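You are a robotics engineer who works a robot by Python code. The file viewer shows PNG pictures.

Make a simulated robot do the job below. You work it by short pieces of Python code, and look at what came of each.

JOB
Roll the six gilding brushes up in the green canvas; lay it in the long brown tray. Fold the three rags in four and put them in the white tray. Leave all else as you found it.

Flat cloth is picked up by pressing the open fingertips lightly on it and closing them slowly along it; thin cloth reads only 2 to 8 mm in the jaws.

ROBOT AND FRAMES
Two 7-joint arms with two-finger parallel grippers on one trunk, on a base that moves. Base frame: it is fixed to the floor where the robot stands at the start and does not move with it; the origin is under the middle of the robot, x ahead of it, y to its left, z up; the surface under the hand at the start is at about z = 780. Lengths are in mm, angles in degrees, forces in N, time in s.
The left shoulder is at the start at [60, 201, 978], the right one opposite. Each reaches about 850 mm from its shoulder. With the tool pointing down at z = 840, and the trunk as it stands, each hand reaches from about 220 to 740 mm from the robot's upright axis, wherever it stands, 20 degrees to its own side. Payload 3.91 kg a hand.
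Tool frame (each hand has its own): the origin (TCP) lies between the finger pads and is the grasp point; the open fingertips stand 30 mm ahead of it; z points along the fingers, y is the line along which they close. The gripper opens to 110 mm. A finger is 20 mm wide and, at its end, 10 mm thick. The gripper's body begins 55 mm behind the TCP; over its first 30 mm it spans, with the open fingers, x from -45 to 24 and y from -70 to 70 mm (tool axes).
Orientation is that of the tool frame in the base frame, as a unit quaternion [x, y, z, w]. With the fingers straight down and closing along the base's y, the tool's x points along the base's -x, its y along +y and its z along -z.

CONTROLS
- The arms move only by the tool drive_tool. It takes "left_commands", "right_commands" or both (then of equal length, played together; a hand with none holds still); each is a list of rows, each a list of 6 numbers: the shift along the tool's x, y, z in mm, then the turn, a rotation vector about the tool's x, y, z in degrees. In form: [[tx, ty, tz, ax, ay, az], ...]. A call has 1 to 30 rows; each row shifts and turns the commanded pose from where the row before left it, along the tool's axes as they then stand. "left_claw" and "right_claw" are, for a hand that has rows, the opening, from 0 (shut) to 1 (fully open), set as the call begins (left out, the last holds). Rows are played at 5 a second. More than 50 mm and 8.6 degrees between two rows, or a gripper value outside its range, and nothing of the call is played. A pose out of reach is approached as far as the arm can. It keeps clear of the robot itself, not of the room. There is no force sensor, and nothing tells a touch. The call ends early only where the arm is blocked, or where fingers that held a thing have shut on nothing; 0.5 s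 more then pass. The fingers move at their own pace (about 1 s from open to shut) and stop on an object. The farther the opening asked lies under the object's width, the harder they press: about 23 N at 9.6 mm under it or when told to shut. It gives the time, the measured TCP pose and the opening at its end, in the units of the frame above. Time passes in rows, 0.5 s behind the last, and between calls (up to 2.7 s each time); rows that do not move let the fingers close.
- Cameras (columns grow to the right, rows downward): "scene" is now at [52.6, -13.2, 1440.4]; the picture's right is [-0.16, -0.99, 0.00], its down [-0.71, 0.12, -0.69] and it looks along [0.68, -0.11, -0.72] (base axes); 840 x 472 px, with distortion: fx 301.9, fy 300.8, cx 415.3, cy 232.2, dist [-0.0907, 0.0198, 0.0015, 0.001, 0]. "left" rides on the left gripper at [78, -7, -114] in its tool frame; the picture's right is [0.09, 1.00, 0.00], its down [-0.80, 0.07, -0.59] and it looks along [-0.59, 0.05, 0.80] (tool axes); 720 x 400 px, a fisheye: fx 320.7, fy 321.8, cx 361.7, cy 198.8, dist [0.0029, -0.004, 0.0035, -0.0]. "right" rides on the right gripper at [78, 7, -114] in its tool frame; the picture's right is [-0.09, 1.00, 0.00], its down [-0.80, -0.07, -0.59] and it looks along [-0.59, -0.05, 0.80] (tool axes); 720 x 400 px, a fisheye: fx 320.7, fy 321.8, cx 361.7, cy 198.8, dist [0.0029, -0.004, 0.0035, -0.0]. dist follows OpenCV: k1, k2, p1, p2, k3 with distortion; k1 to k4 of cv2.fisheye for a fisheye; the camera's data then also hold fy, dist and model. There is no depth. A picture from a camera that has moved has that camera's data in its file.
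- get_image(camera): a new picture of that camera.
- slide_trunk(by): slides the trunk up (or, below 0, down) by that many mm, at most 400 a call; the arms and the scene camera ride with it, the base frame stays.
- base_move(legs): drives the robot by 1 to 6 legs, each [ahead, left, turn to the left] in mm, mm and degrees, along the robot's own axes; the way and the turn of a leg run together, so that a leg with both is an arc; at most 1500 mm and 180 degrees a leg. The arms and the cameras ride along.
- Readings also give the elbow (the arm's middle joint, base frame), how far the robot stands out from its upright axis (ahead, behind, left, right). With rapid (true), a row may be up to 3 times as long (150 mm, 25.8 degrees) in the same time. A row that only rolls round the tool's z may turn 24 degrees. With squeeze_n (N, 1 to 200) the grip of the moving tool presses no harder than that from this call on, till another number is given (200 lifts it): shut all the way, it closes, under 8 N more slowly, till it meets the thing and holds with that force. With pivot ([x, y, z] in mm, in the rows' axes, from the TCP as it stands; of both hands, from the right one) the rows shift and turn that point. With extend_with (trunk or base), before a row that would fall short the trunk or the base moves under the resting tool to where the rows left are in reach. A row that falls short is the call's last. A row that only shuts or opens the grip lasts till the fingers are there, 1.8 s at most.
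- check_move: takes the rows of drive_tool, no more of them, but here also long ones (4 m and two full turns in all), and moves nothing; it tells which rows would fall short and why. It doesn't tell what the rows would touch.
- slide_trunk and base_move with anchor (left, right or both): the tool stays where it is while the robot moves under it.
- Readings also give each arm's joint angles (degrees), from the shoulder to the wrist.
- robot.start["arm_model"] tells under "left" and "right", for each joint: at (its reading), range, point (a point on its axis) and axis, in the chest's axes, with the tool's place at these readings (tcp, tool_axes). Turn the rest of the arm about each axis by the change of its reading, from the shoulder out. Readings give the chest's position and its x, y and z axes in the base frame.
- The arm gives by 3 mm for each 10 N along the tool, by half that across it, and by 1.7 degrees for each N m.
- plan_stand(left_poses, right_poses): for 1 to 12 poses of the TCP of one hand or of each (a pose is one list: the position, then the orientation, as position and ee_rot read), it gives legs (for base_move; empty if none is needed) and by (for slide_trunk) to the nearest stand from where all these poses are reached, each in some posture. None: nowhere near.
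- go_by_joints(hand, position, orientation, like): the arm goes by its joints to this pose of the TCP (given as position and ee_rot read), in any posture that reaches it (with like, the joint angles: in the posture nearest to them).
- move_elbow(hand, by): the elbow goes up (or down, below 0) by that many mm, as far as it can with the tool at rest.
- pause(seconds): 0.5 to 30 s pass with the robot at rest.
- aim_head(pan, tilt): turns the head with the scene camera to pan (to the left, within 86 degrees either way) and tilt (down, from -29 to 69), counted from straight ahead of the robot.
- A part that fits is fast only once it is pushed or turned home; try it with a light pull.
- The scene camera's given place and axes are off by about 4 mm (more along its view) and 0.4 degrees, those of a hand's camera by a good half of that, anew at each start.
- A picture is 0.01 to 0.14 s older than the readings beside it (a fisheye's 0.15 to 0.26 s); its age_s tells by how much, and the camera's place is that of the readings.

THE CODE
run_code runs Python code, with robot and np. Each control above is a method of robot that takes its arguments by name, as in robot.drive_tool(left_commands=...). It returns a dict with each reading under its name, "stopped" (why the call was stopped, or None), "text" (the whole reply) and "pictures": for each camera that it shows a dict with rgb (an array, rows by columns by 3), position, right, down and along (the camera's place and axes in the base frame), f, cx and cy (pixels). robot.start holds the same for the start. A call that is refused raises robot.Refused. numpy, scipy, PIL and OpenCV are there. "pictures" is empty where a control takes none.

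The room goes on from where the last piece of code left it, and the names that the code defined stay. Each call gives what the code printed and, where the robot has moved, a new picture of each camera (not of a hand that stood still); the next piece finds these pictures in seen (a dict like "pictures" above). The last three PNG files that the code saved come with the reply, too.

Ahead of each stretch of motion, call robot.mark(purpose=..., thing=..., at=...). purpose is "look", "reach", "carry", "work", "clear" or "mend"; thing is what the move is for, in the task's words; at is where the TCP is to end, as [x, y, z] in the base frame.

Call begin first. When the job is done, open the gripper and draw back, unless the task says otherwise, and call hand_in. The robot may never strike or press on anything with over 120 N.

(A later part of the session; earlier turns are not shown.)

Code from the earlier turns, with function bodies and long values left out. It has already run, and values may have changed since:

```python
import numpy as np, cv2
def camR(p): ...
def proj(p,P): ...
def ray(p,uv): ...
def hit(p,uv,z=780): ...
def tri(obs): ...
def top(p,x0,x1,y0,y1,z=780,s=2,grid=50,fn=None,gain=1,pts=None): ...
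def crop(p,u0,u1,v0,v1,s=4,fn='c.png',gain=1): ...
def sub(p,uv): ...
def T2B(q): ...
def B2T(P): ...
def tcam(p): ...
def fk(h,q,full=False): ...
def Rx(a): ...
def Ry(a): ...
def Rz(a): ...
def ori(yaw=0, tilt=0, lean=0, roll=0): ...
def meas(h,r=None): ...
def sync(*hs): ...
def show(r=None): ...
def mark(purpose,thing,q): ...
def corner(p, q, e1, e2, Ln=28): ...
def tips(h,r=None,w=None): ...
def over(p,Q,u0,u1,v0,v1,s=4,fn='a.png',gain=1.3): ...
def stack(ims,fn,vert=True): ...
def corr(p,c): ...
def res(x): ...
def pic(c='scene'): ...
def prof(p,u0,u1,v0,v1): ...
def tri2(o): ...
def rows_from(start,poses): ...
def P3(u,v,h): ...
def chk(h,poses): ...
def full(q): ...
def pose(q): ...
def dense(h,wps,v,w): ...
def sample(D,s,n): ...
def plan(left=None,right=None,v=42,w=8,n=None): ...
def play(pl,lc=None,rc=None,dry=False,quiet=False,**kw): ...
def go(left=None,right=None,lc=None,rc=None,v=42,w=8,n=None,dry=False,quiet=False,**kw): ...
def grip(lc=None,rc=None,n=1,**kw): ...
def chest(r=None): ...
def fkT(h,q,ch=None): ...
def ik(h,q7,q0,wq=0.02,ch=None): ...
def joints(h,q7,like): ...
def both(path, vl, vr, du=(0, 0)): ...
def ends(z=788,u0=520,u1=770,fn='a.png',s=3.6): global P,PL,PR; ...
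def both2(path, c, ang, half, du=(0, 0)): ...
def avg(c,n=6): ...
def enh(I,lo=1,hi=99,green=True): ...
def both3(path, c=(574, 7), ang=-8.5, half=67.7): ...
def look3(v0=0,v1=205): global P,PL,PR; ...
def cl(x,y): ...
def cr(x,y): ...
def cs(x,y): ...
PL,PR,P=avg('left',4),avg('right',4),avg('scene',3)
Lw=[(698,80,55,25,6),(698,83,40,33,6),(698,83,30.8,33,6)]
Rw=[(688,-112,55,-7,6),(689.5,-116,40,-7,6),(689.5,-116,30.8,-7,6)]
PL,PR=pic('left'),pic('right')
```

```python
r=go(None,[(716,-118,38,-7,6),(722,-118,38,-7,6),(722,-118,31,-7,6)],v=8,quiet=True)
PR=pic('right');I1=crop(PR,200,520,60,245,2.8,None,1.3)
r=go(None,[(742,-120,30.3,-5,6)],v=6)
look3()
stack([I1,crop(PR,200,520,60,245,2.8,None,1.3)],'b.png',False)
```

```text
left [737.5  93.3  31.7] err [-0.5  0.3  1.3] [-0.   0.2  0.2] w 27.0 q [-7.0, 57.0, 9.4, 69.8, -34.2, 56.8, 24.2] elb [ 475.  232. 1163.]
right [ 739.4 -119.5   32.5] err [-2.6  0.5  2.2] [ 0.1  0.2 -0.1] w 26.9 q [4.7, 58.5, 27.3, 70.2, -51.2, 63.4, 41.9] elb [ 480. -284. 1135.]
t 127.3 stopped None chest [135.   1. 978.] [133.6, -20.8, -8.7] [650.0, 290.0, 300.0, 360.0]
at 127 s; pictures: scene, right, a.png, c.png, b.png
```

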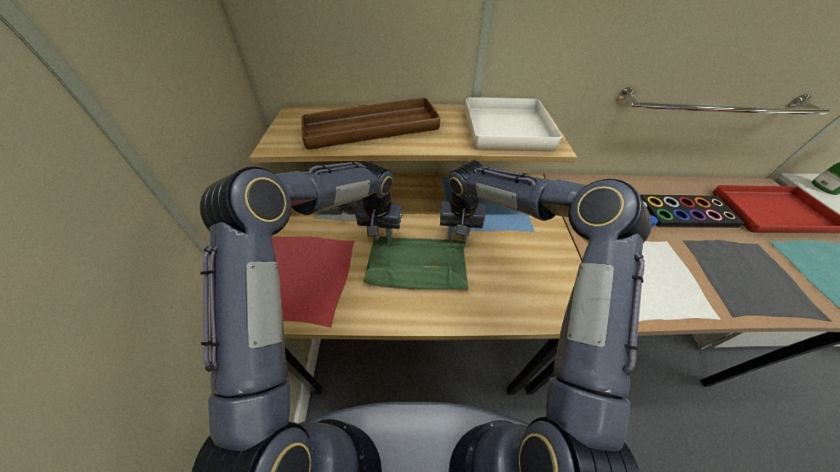

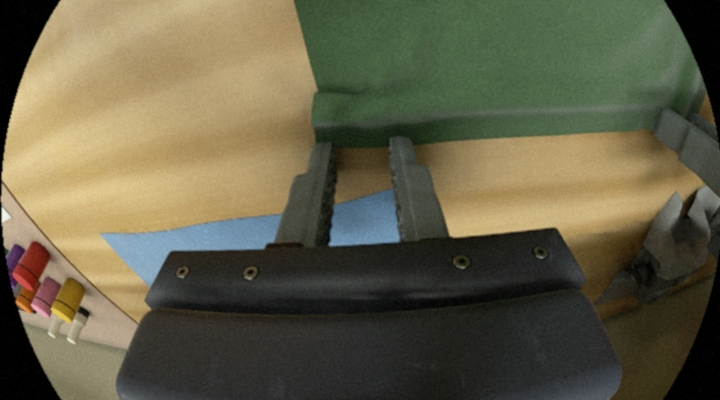

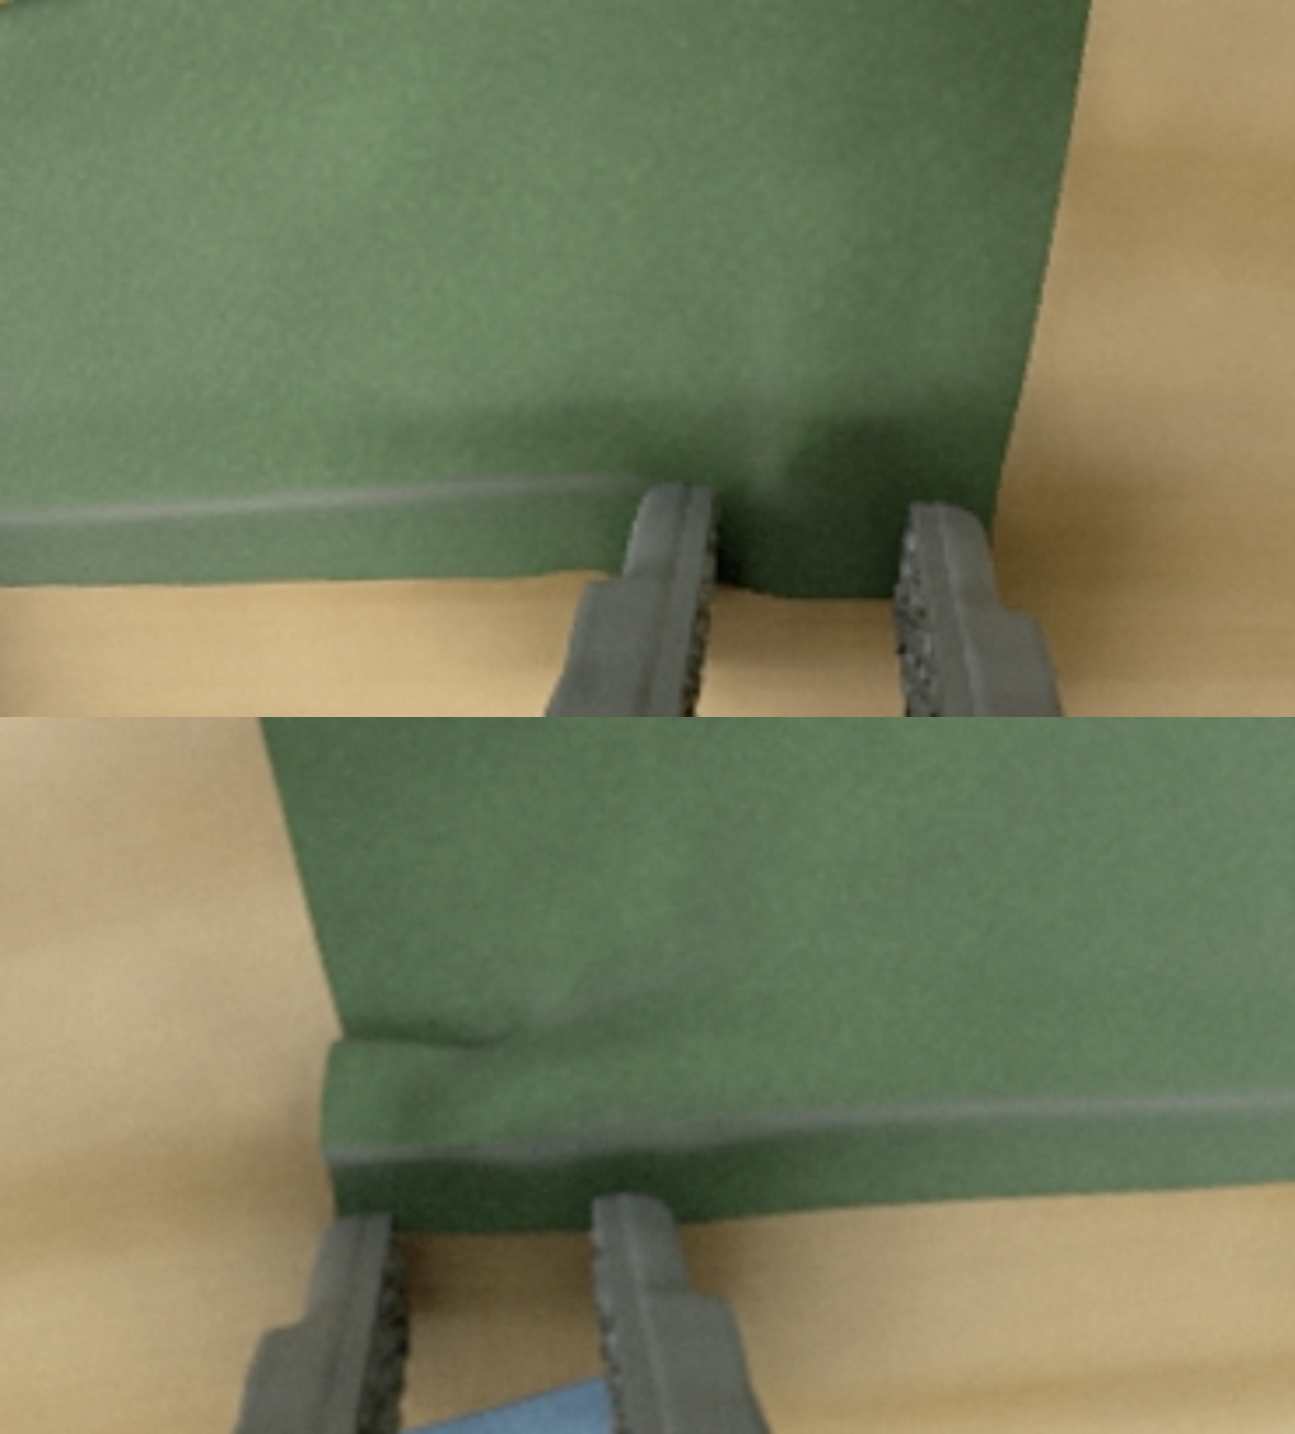

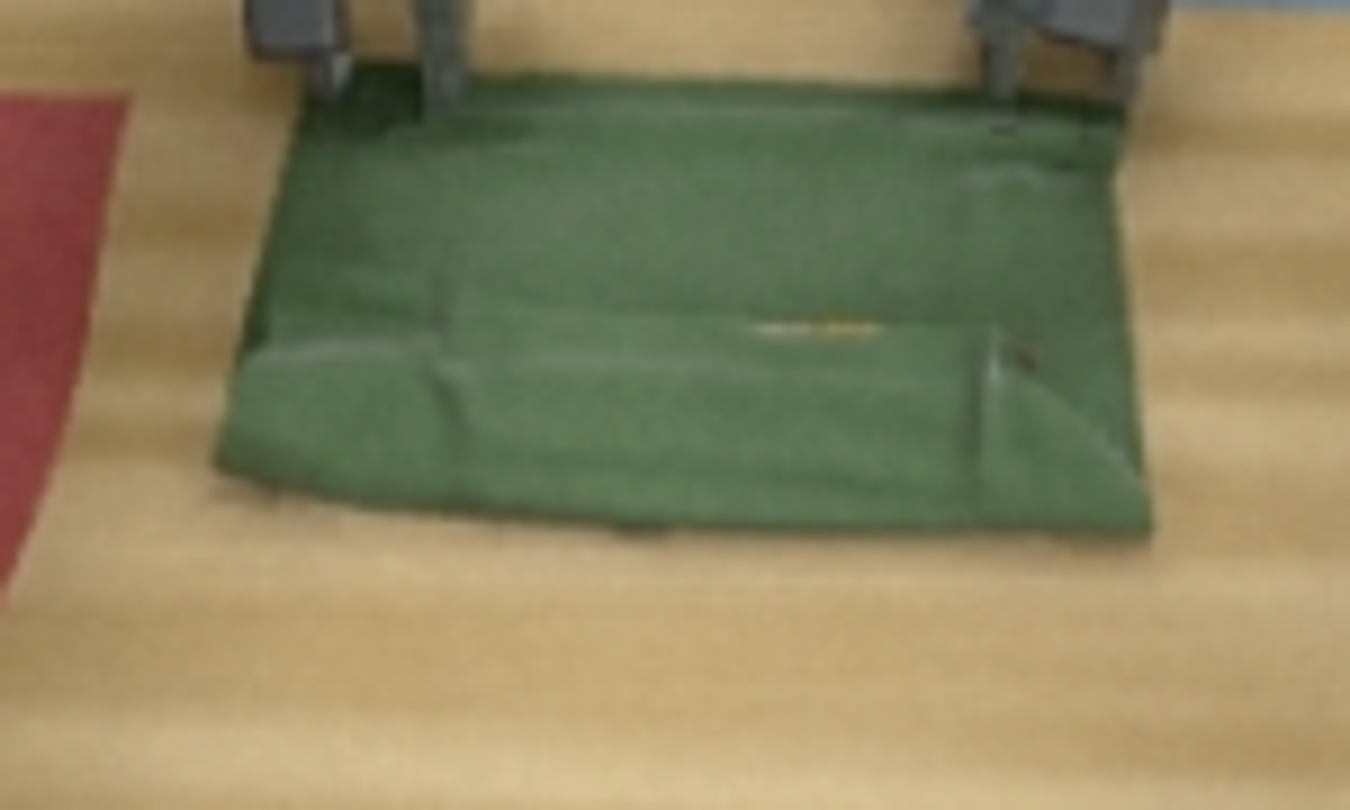

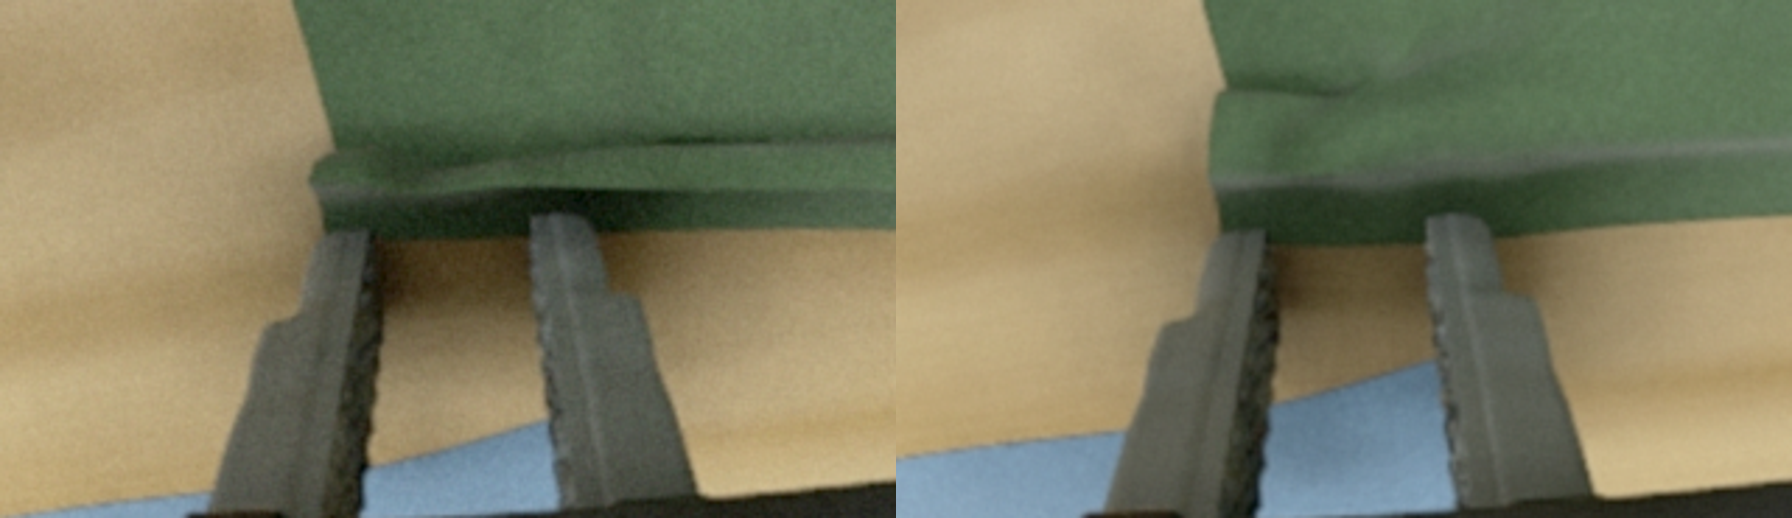

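```python
mark('reach','far edge of the green canvas',(735,-10,30))
r=go(None,[(741,-119,36,-4,6),(734.5,-116,36,-3,6),(734.5,-116,30.3,-3,6)],v=8,quiet=True)
r=go([(737.5,84,29.6,-5,6)],[(735,-107,30.3,-3,6)],lc=0,rc=0,n=8,squeeze_n=7)
look3()
top(P,540,780,-170,170,z=785,s=4,grid=20,gain=1.2,fn='c.png')
```

```text
left [737.6  85.4  31.6] err [0.1 1.4 2. ] [ 0.2 -0.  -0.3] w 7.7 q [-8.2, 57.5, 8.8, 69.4, -34.1, 56.7, 26.6] elb [ 476.  225. 1163.]
right [ 733.  -107.5   32.6] err [-2.  -0.5  2.3] [ 0.1 -0.1  0.2] w 2.0 q [3.7, 58.2, 27.3, 71.9, -51.5, 62.5, 41.7] elb [ 480. -280. 1139.]
t 130.2 stopped None chest [135.   1. 978.] [133.6, -20.8, -8.7] [640.0, 290.0, 300.0, 360.0]
at 130 s; pictures: scene, right, left, a.png, c.png
```

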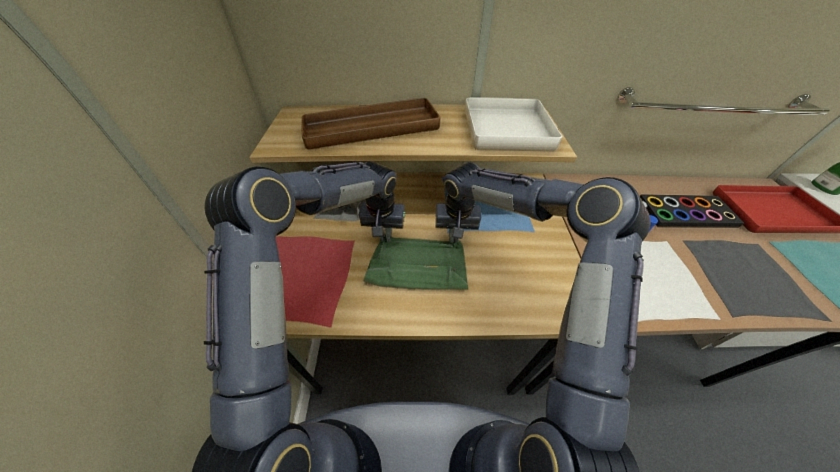

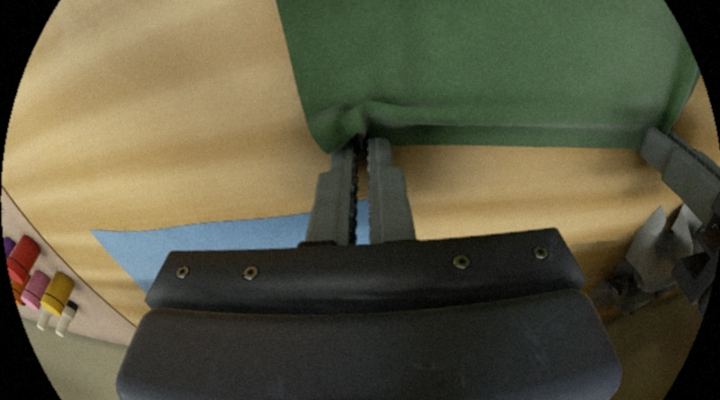

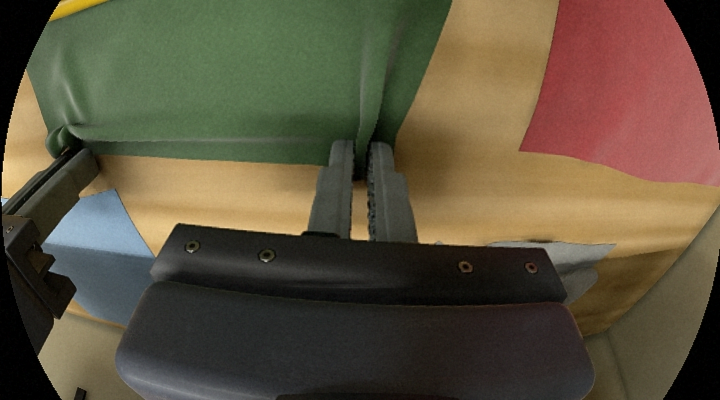

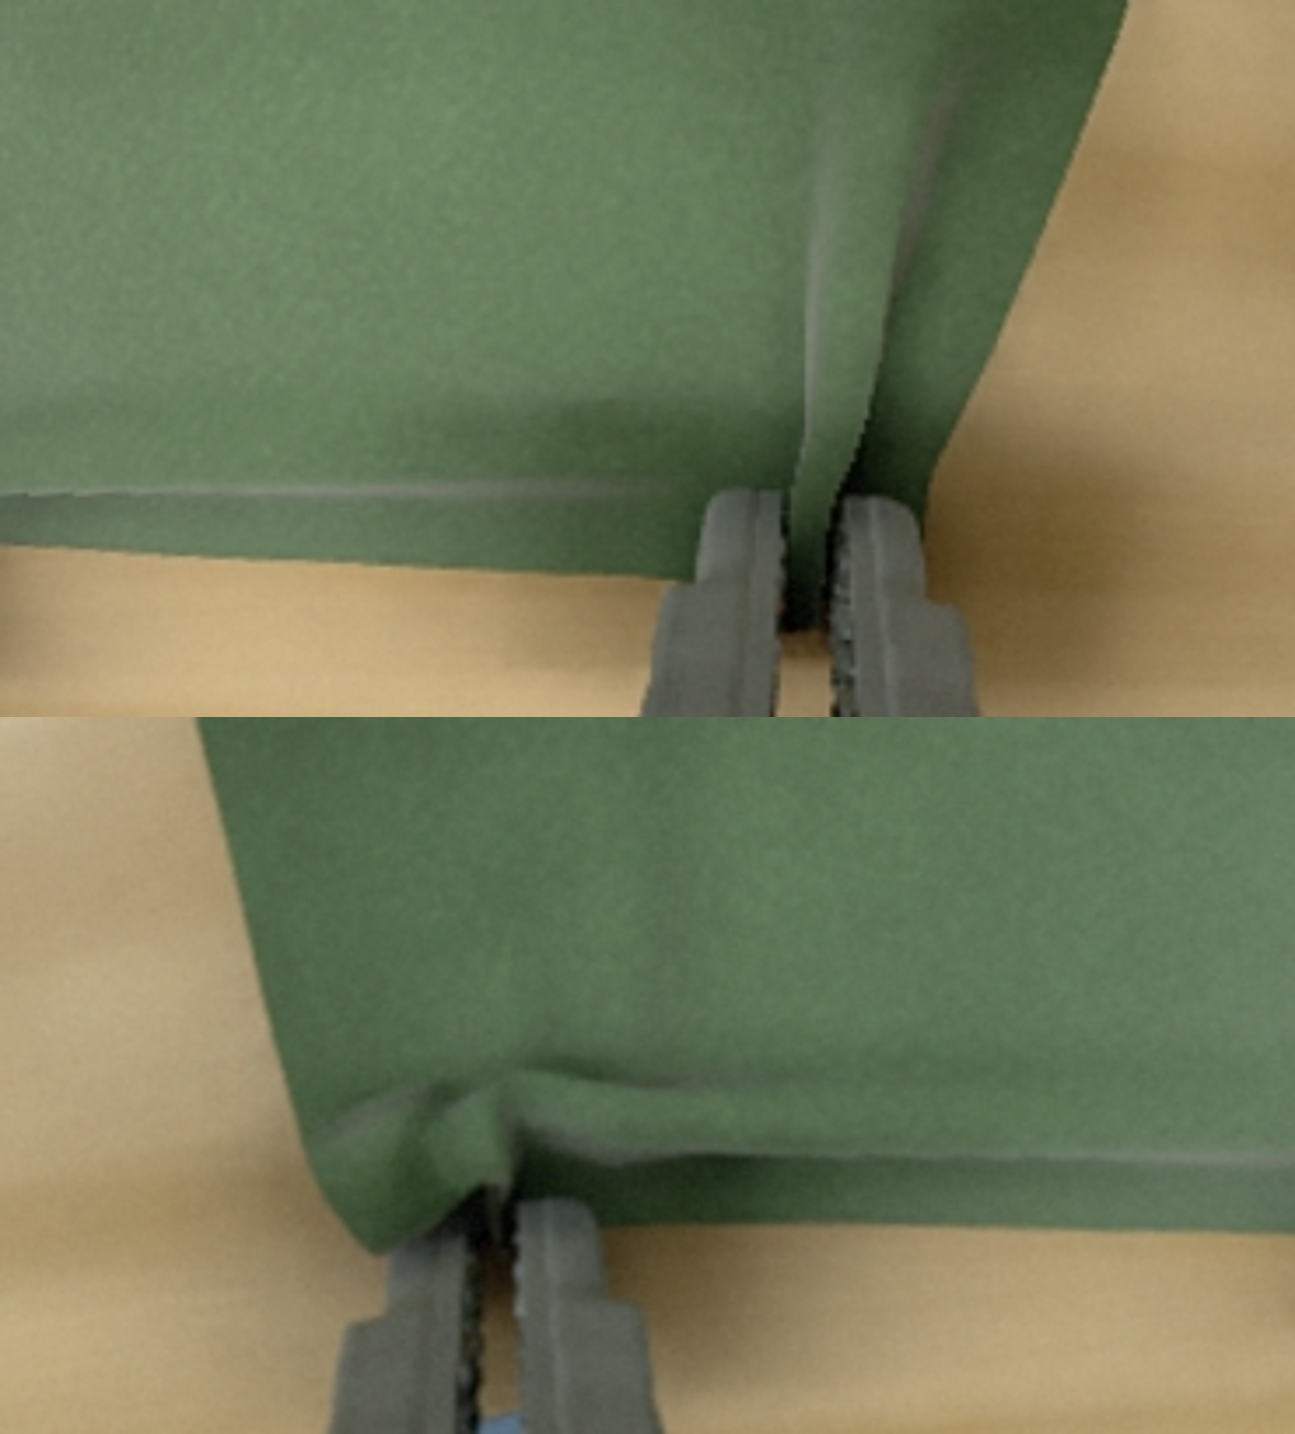

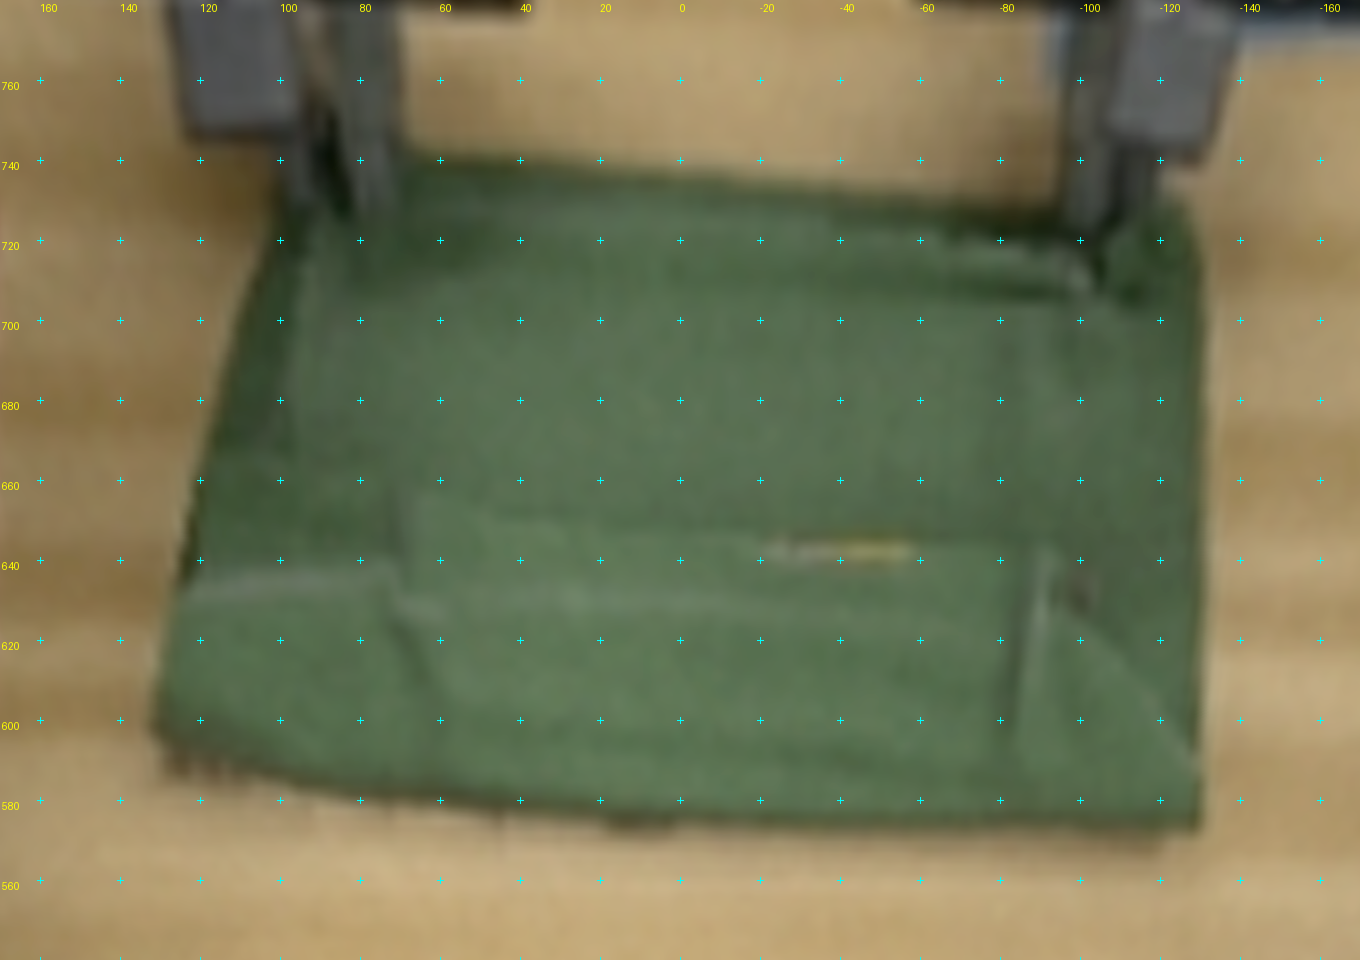

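```python
g=robot.get_image(camera='right');print(g['text'][:600])
PR=avg('right',4);PL=avg('left',2)
stack([crop(PR,290,430,90,190,6,None,1.6),crop(PL,290,430,100,200,6,None,1.6)],'a.png',False)
```

```text
taken
at 130 s; pictures: a.png
```

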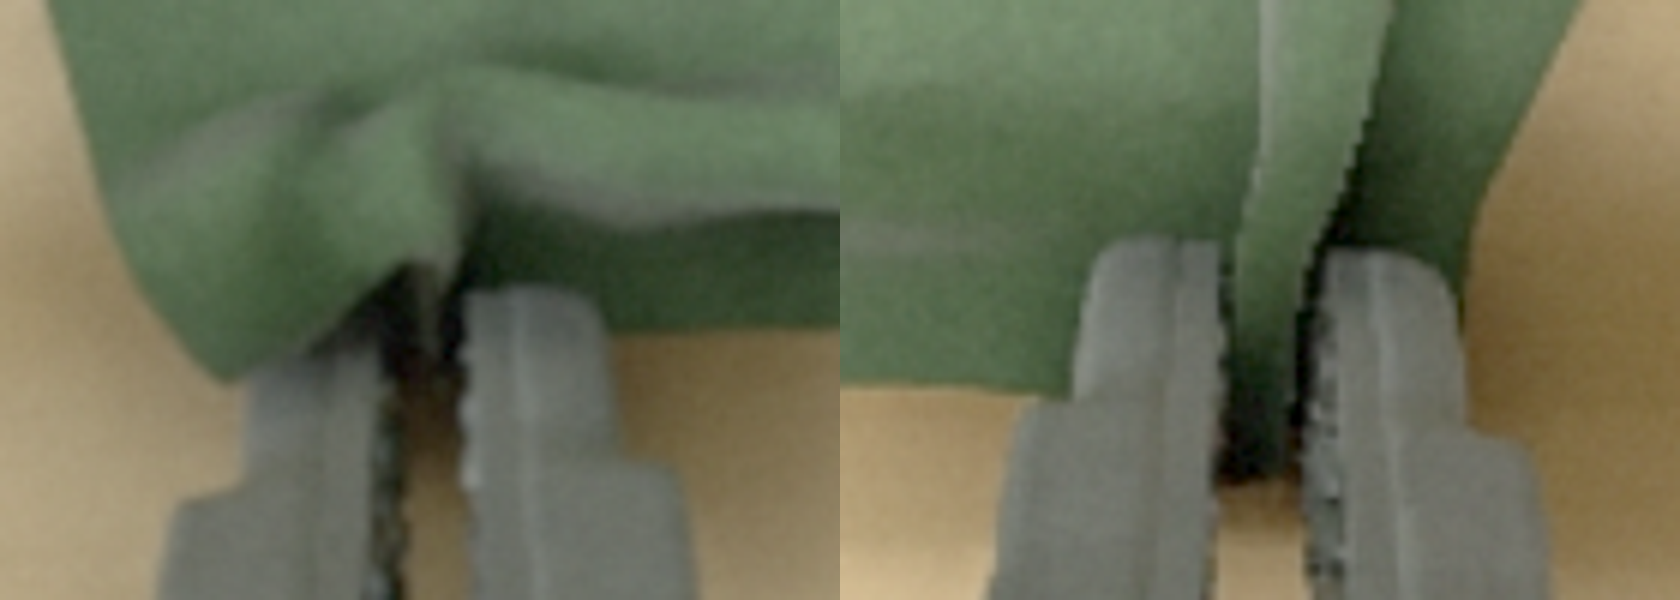

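```python
mark('mend','far edge of the green canvas',(726,-106,30))
r=go(None,[(735,-114,30.5,-3,6)],rc=27,n=3,quiet=True)
r=go(None,[(734,-114,43,-3,6),(726,-112,43,-3,6),(726,-112,30,-3,6)],v=10,quiet=True)
PR=pic('right');I1=crop(PR,290,430,90,190,6,None,1.6)
r=go(None,[(726.5,-103,30,-3,6)],rc=0,n=8,squeeze_n=7)
PR=avg('right',2)
stack([I1,crop(PR,290,430,90,190,6,None,1.6)],'a.png',False)
```

```text
left [737.2  84.6  31.6] err [-0.3  0.6  2. ] [ 0.  -0.1 -0.3] w 7.7 q [-8.3, 57.4, 8.8, 69.6, -34.1, 56.6, 26.7] elb [ 476.  225. 1163.]
right [ 724.4 -104.2   32.5] err [-2.1 -1.2  2.5] [-0.2 -0.1 -0.1] w 2.0 q [3.6, 57.5, 27.6, 74.1, -52.3, 62.1, 43.7] elb [ 477. -280. 1142.]
t 136.4 stopped None chest [135.   0. 978.] [133.6, -20.8, -8.7] [640.0, 290.0, 300.0, 360.0]
at 136 s; pictures: scene, right, a.png
```

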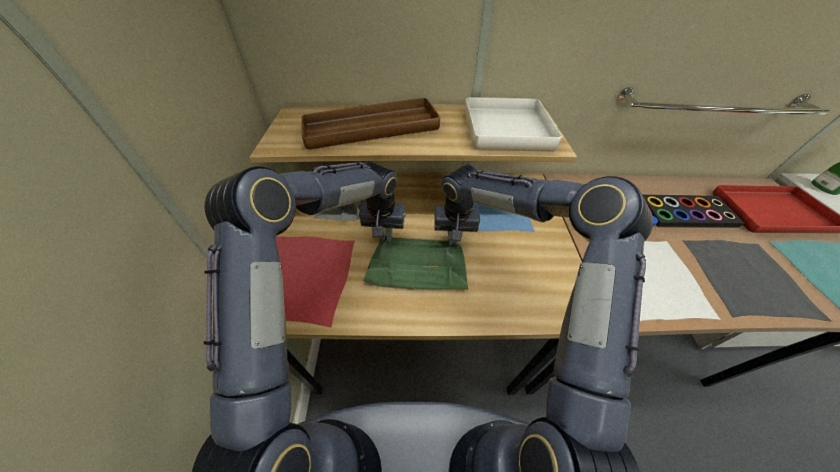

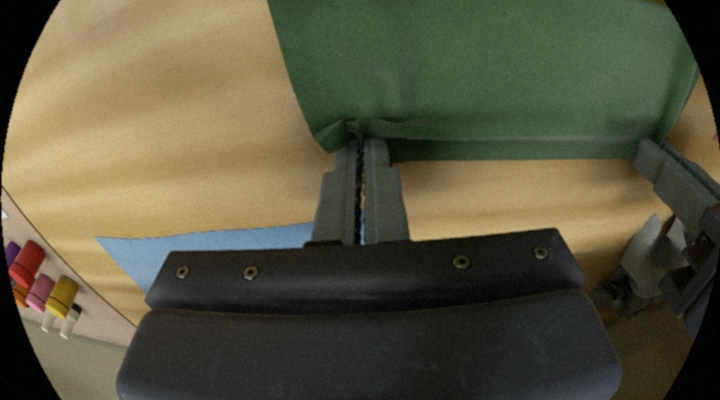

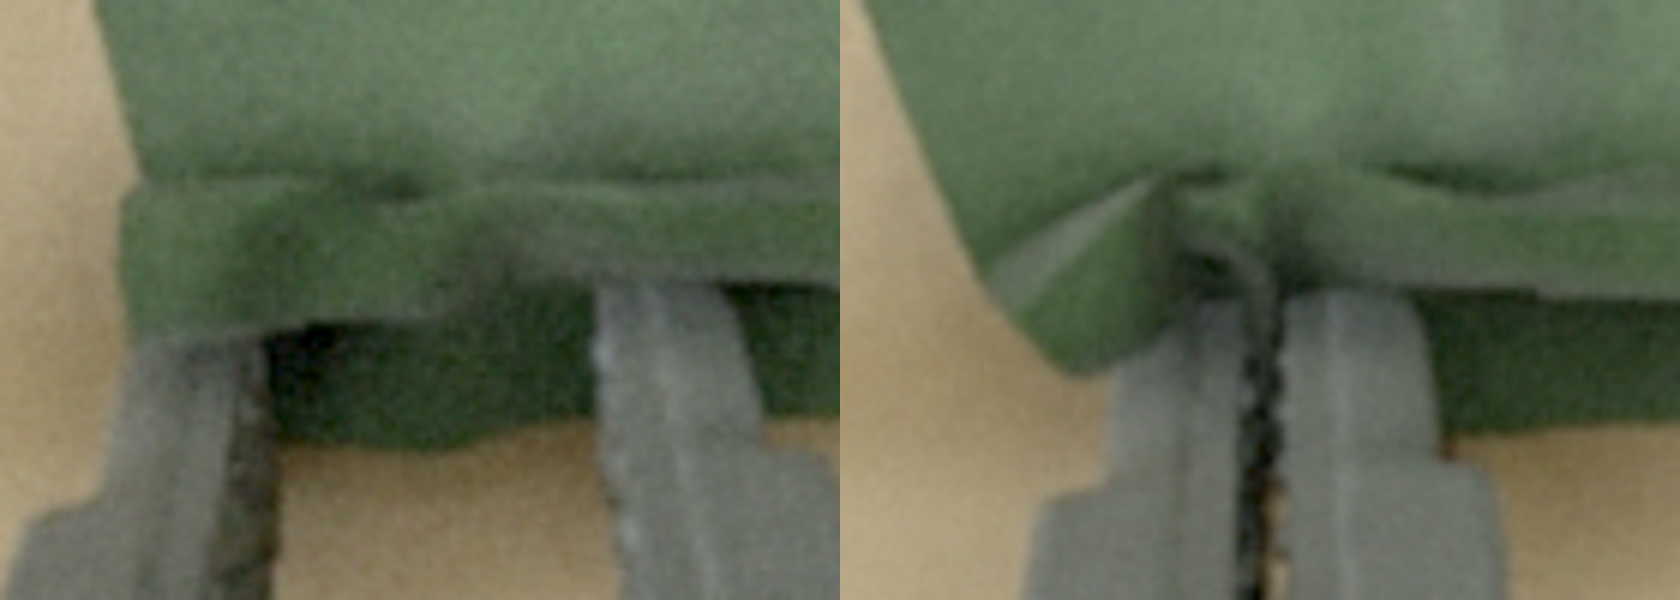

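```python
def corner_tcp(q,yaw,tilt):
    # TCP parameters that put the fingertips' near corner at q=(u,v,h)
    R=ori(yaw,tilt);return (*(np.array(q,float)-R@[9.4,0,30]),yaw,tilt)
def both4(path):
    Lw=[];Rw=[]
    for u_,h_,a_ in path:
        dv=(725-u_)*np.tan(np.radians(3.8))
        Lw.append(corner_tcp((u_+6,84.5+dv,h_),-4,a_));Rw.append(corner_tcp((u_-4.5,-103.5+dv,h_),-3.5,a_))
    return Lw,Rw
mark('work','green canvas, outer turn',(640,-4,115))
Lw,Rw=both4([(724,10,6),(715,35,7),(690,68,10),(655,86,14),(636,88,17)])
r=go(Lw,Rw,v=13,squeeze_n=14)
look3()
```

```text
left [641.7  90.6 119.2] err [-0.5  0.2 -0.2] [ 0.   0.3 -0.1] w 7.5 q [-15.5, 32.5, 6.0, 99.8, -39.0, 44.6, 40.9] elb [ 369.  253. 1262.]
right [629.3 -97.4 119.8] err [-2.4  0.2  0.4] [ 0.1  0.1 -0. ] w 1.9 q [1.2, 34.1, 29.5, 102.5, -55.7, 53.3, 60.6] elb [ 383. -301. 1239.]
t 139.7 stopped None chest [135.   1. 977.] [133.6, -20.8, -8.7] [540.0, 290.0, 320.0, 380.0]
at 140 s; pictures: scene, right, left, a.png, c.png
```

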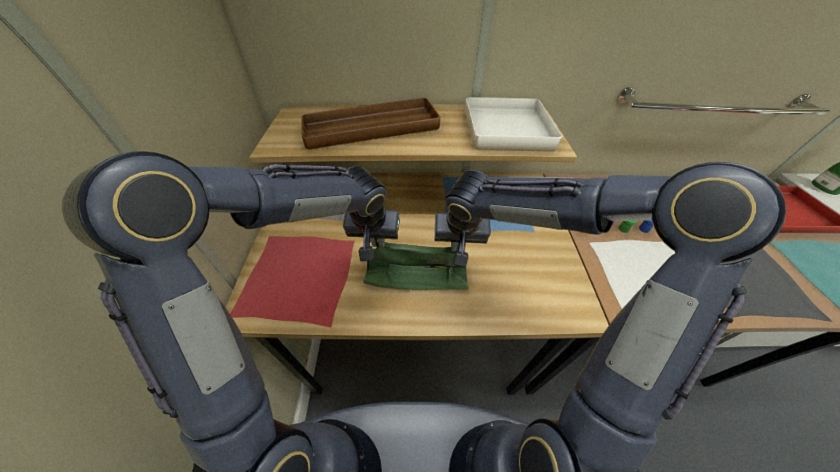

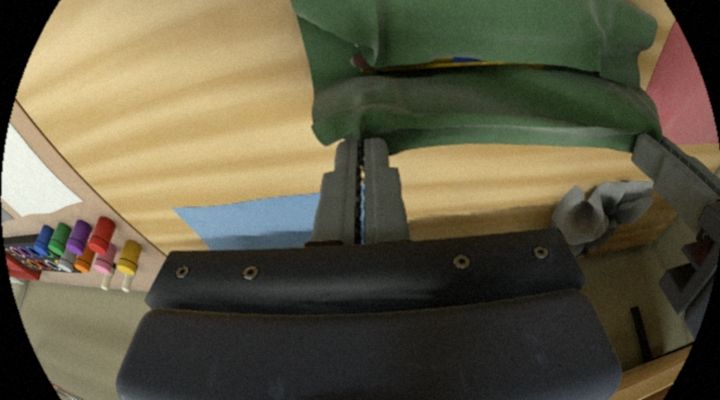

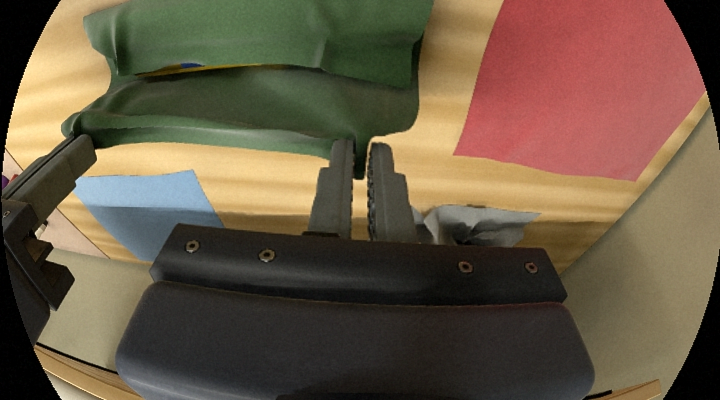

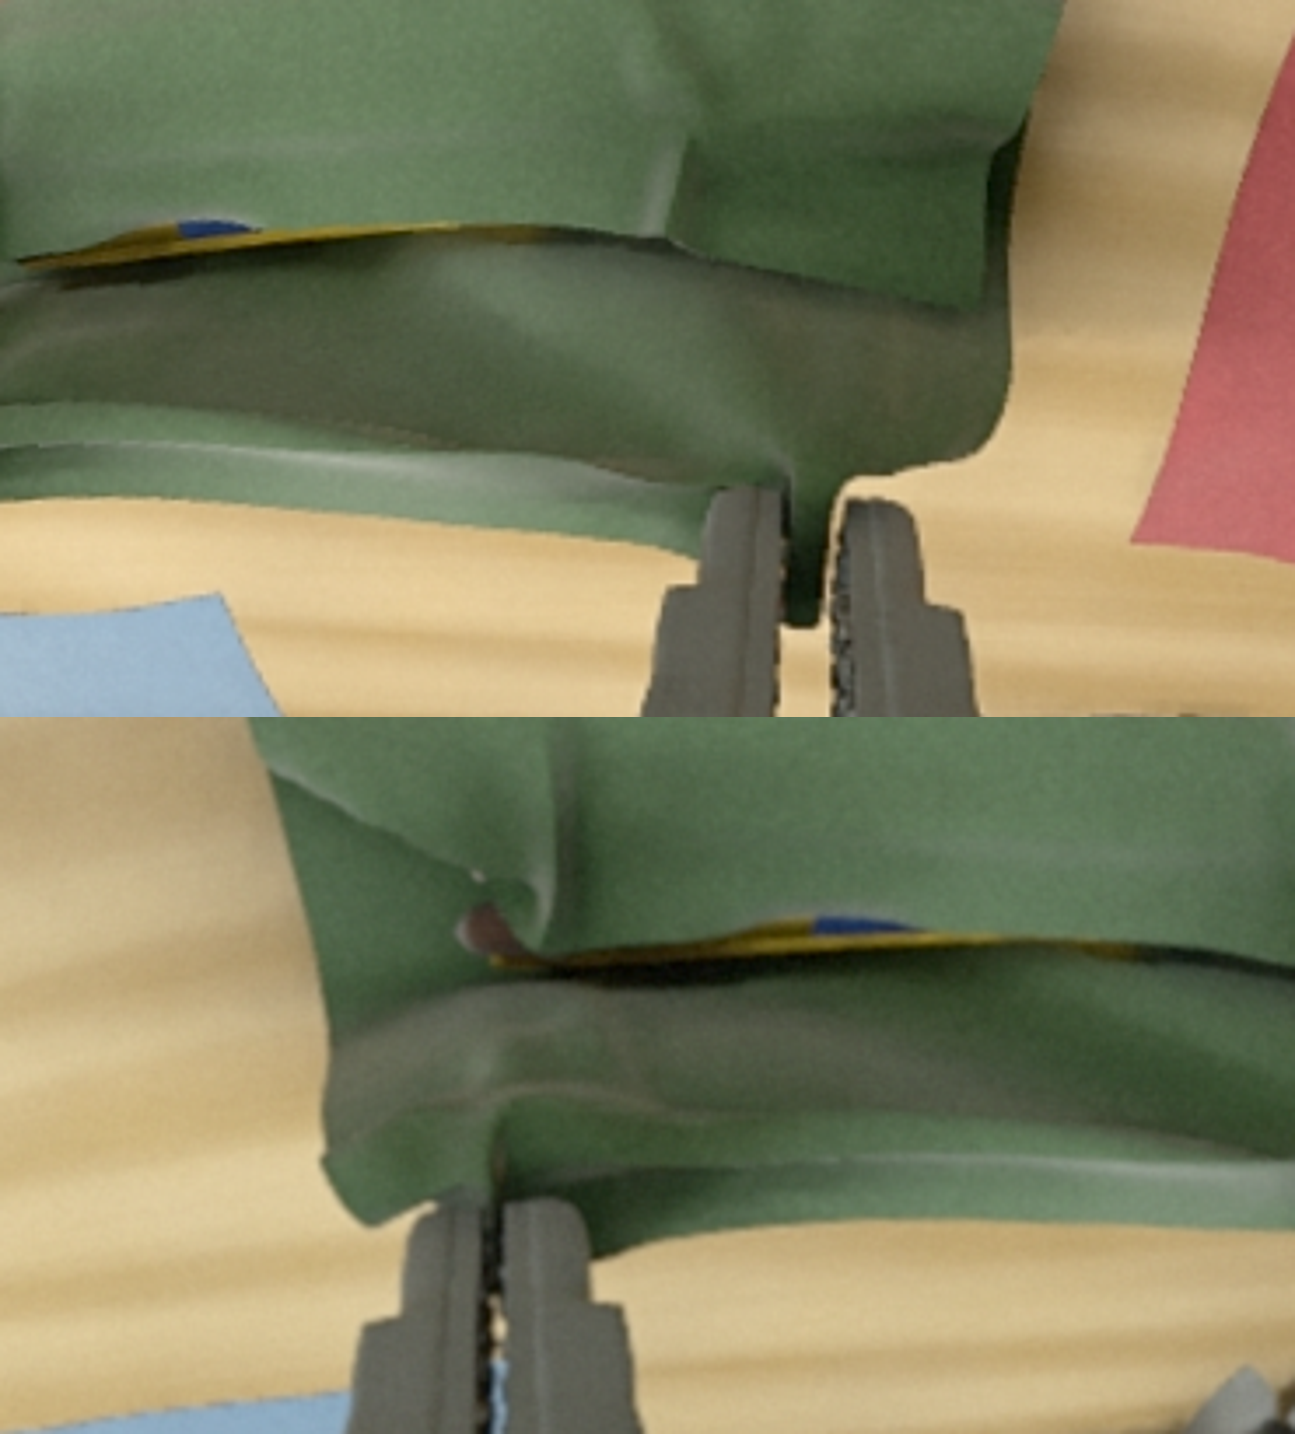

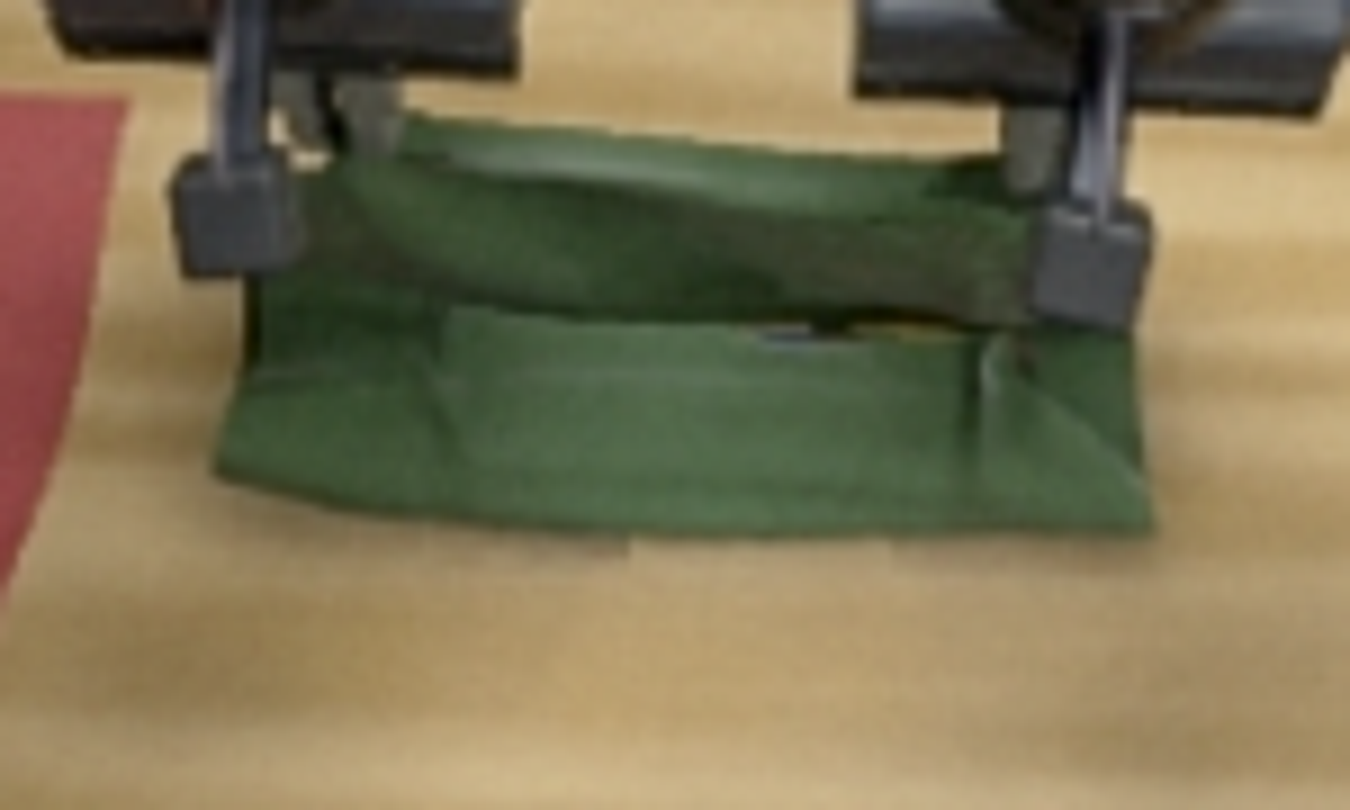

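```python
mark('work','green canvas, outer turn',(555,2,42))
Lw,Rw=both4([(618,87,21),(590,74,29),(572,50,37),(565,28,44),(564,14,48)])
for i in range(len(Rw)): Rw[i]=(Rw[i][0]-min(5,1.5*(i+1)),)+Rw[i][1:]
go(Lw,Rw,v=12,w=5,dry=True)
r=go(Lw,Rw,v=12,w=5)
look3(40,245)
```

```text
13 rows: every row is in reach
left [553.4  97.2  41.2] err [-0.7  0.9  0.1] [-0.2 -0.1  0.1] w 7.5 q [-22.9, 39.3, -1.4, 139.3, -144.3, 48.2, 153.5] elb [ 390.  213. 1252.]
right [536.7 -92.7  41.6] err [-1.8 -0.9  0.5] [0.1 0.2 0. ] w 1.9 q [-10.9, 43.2, 19.3, 139.9, -129.6, 62.7, 145.3] elb [ 420. -245. 1225.]
t 143.4 stopped None chest [135.   1. 978.] [133.6, -20.8, -8.7] [450.0, 290.0, 290.0, 320.0]
at 143 s; pictures: scene, right, left, a.png, c.png
```

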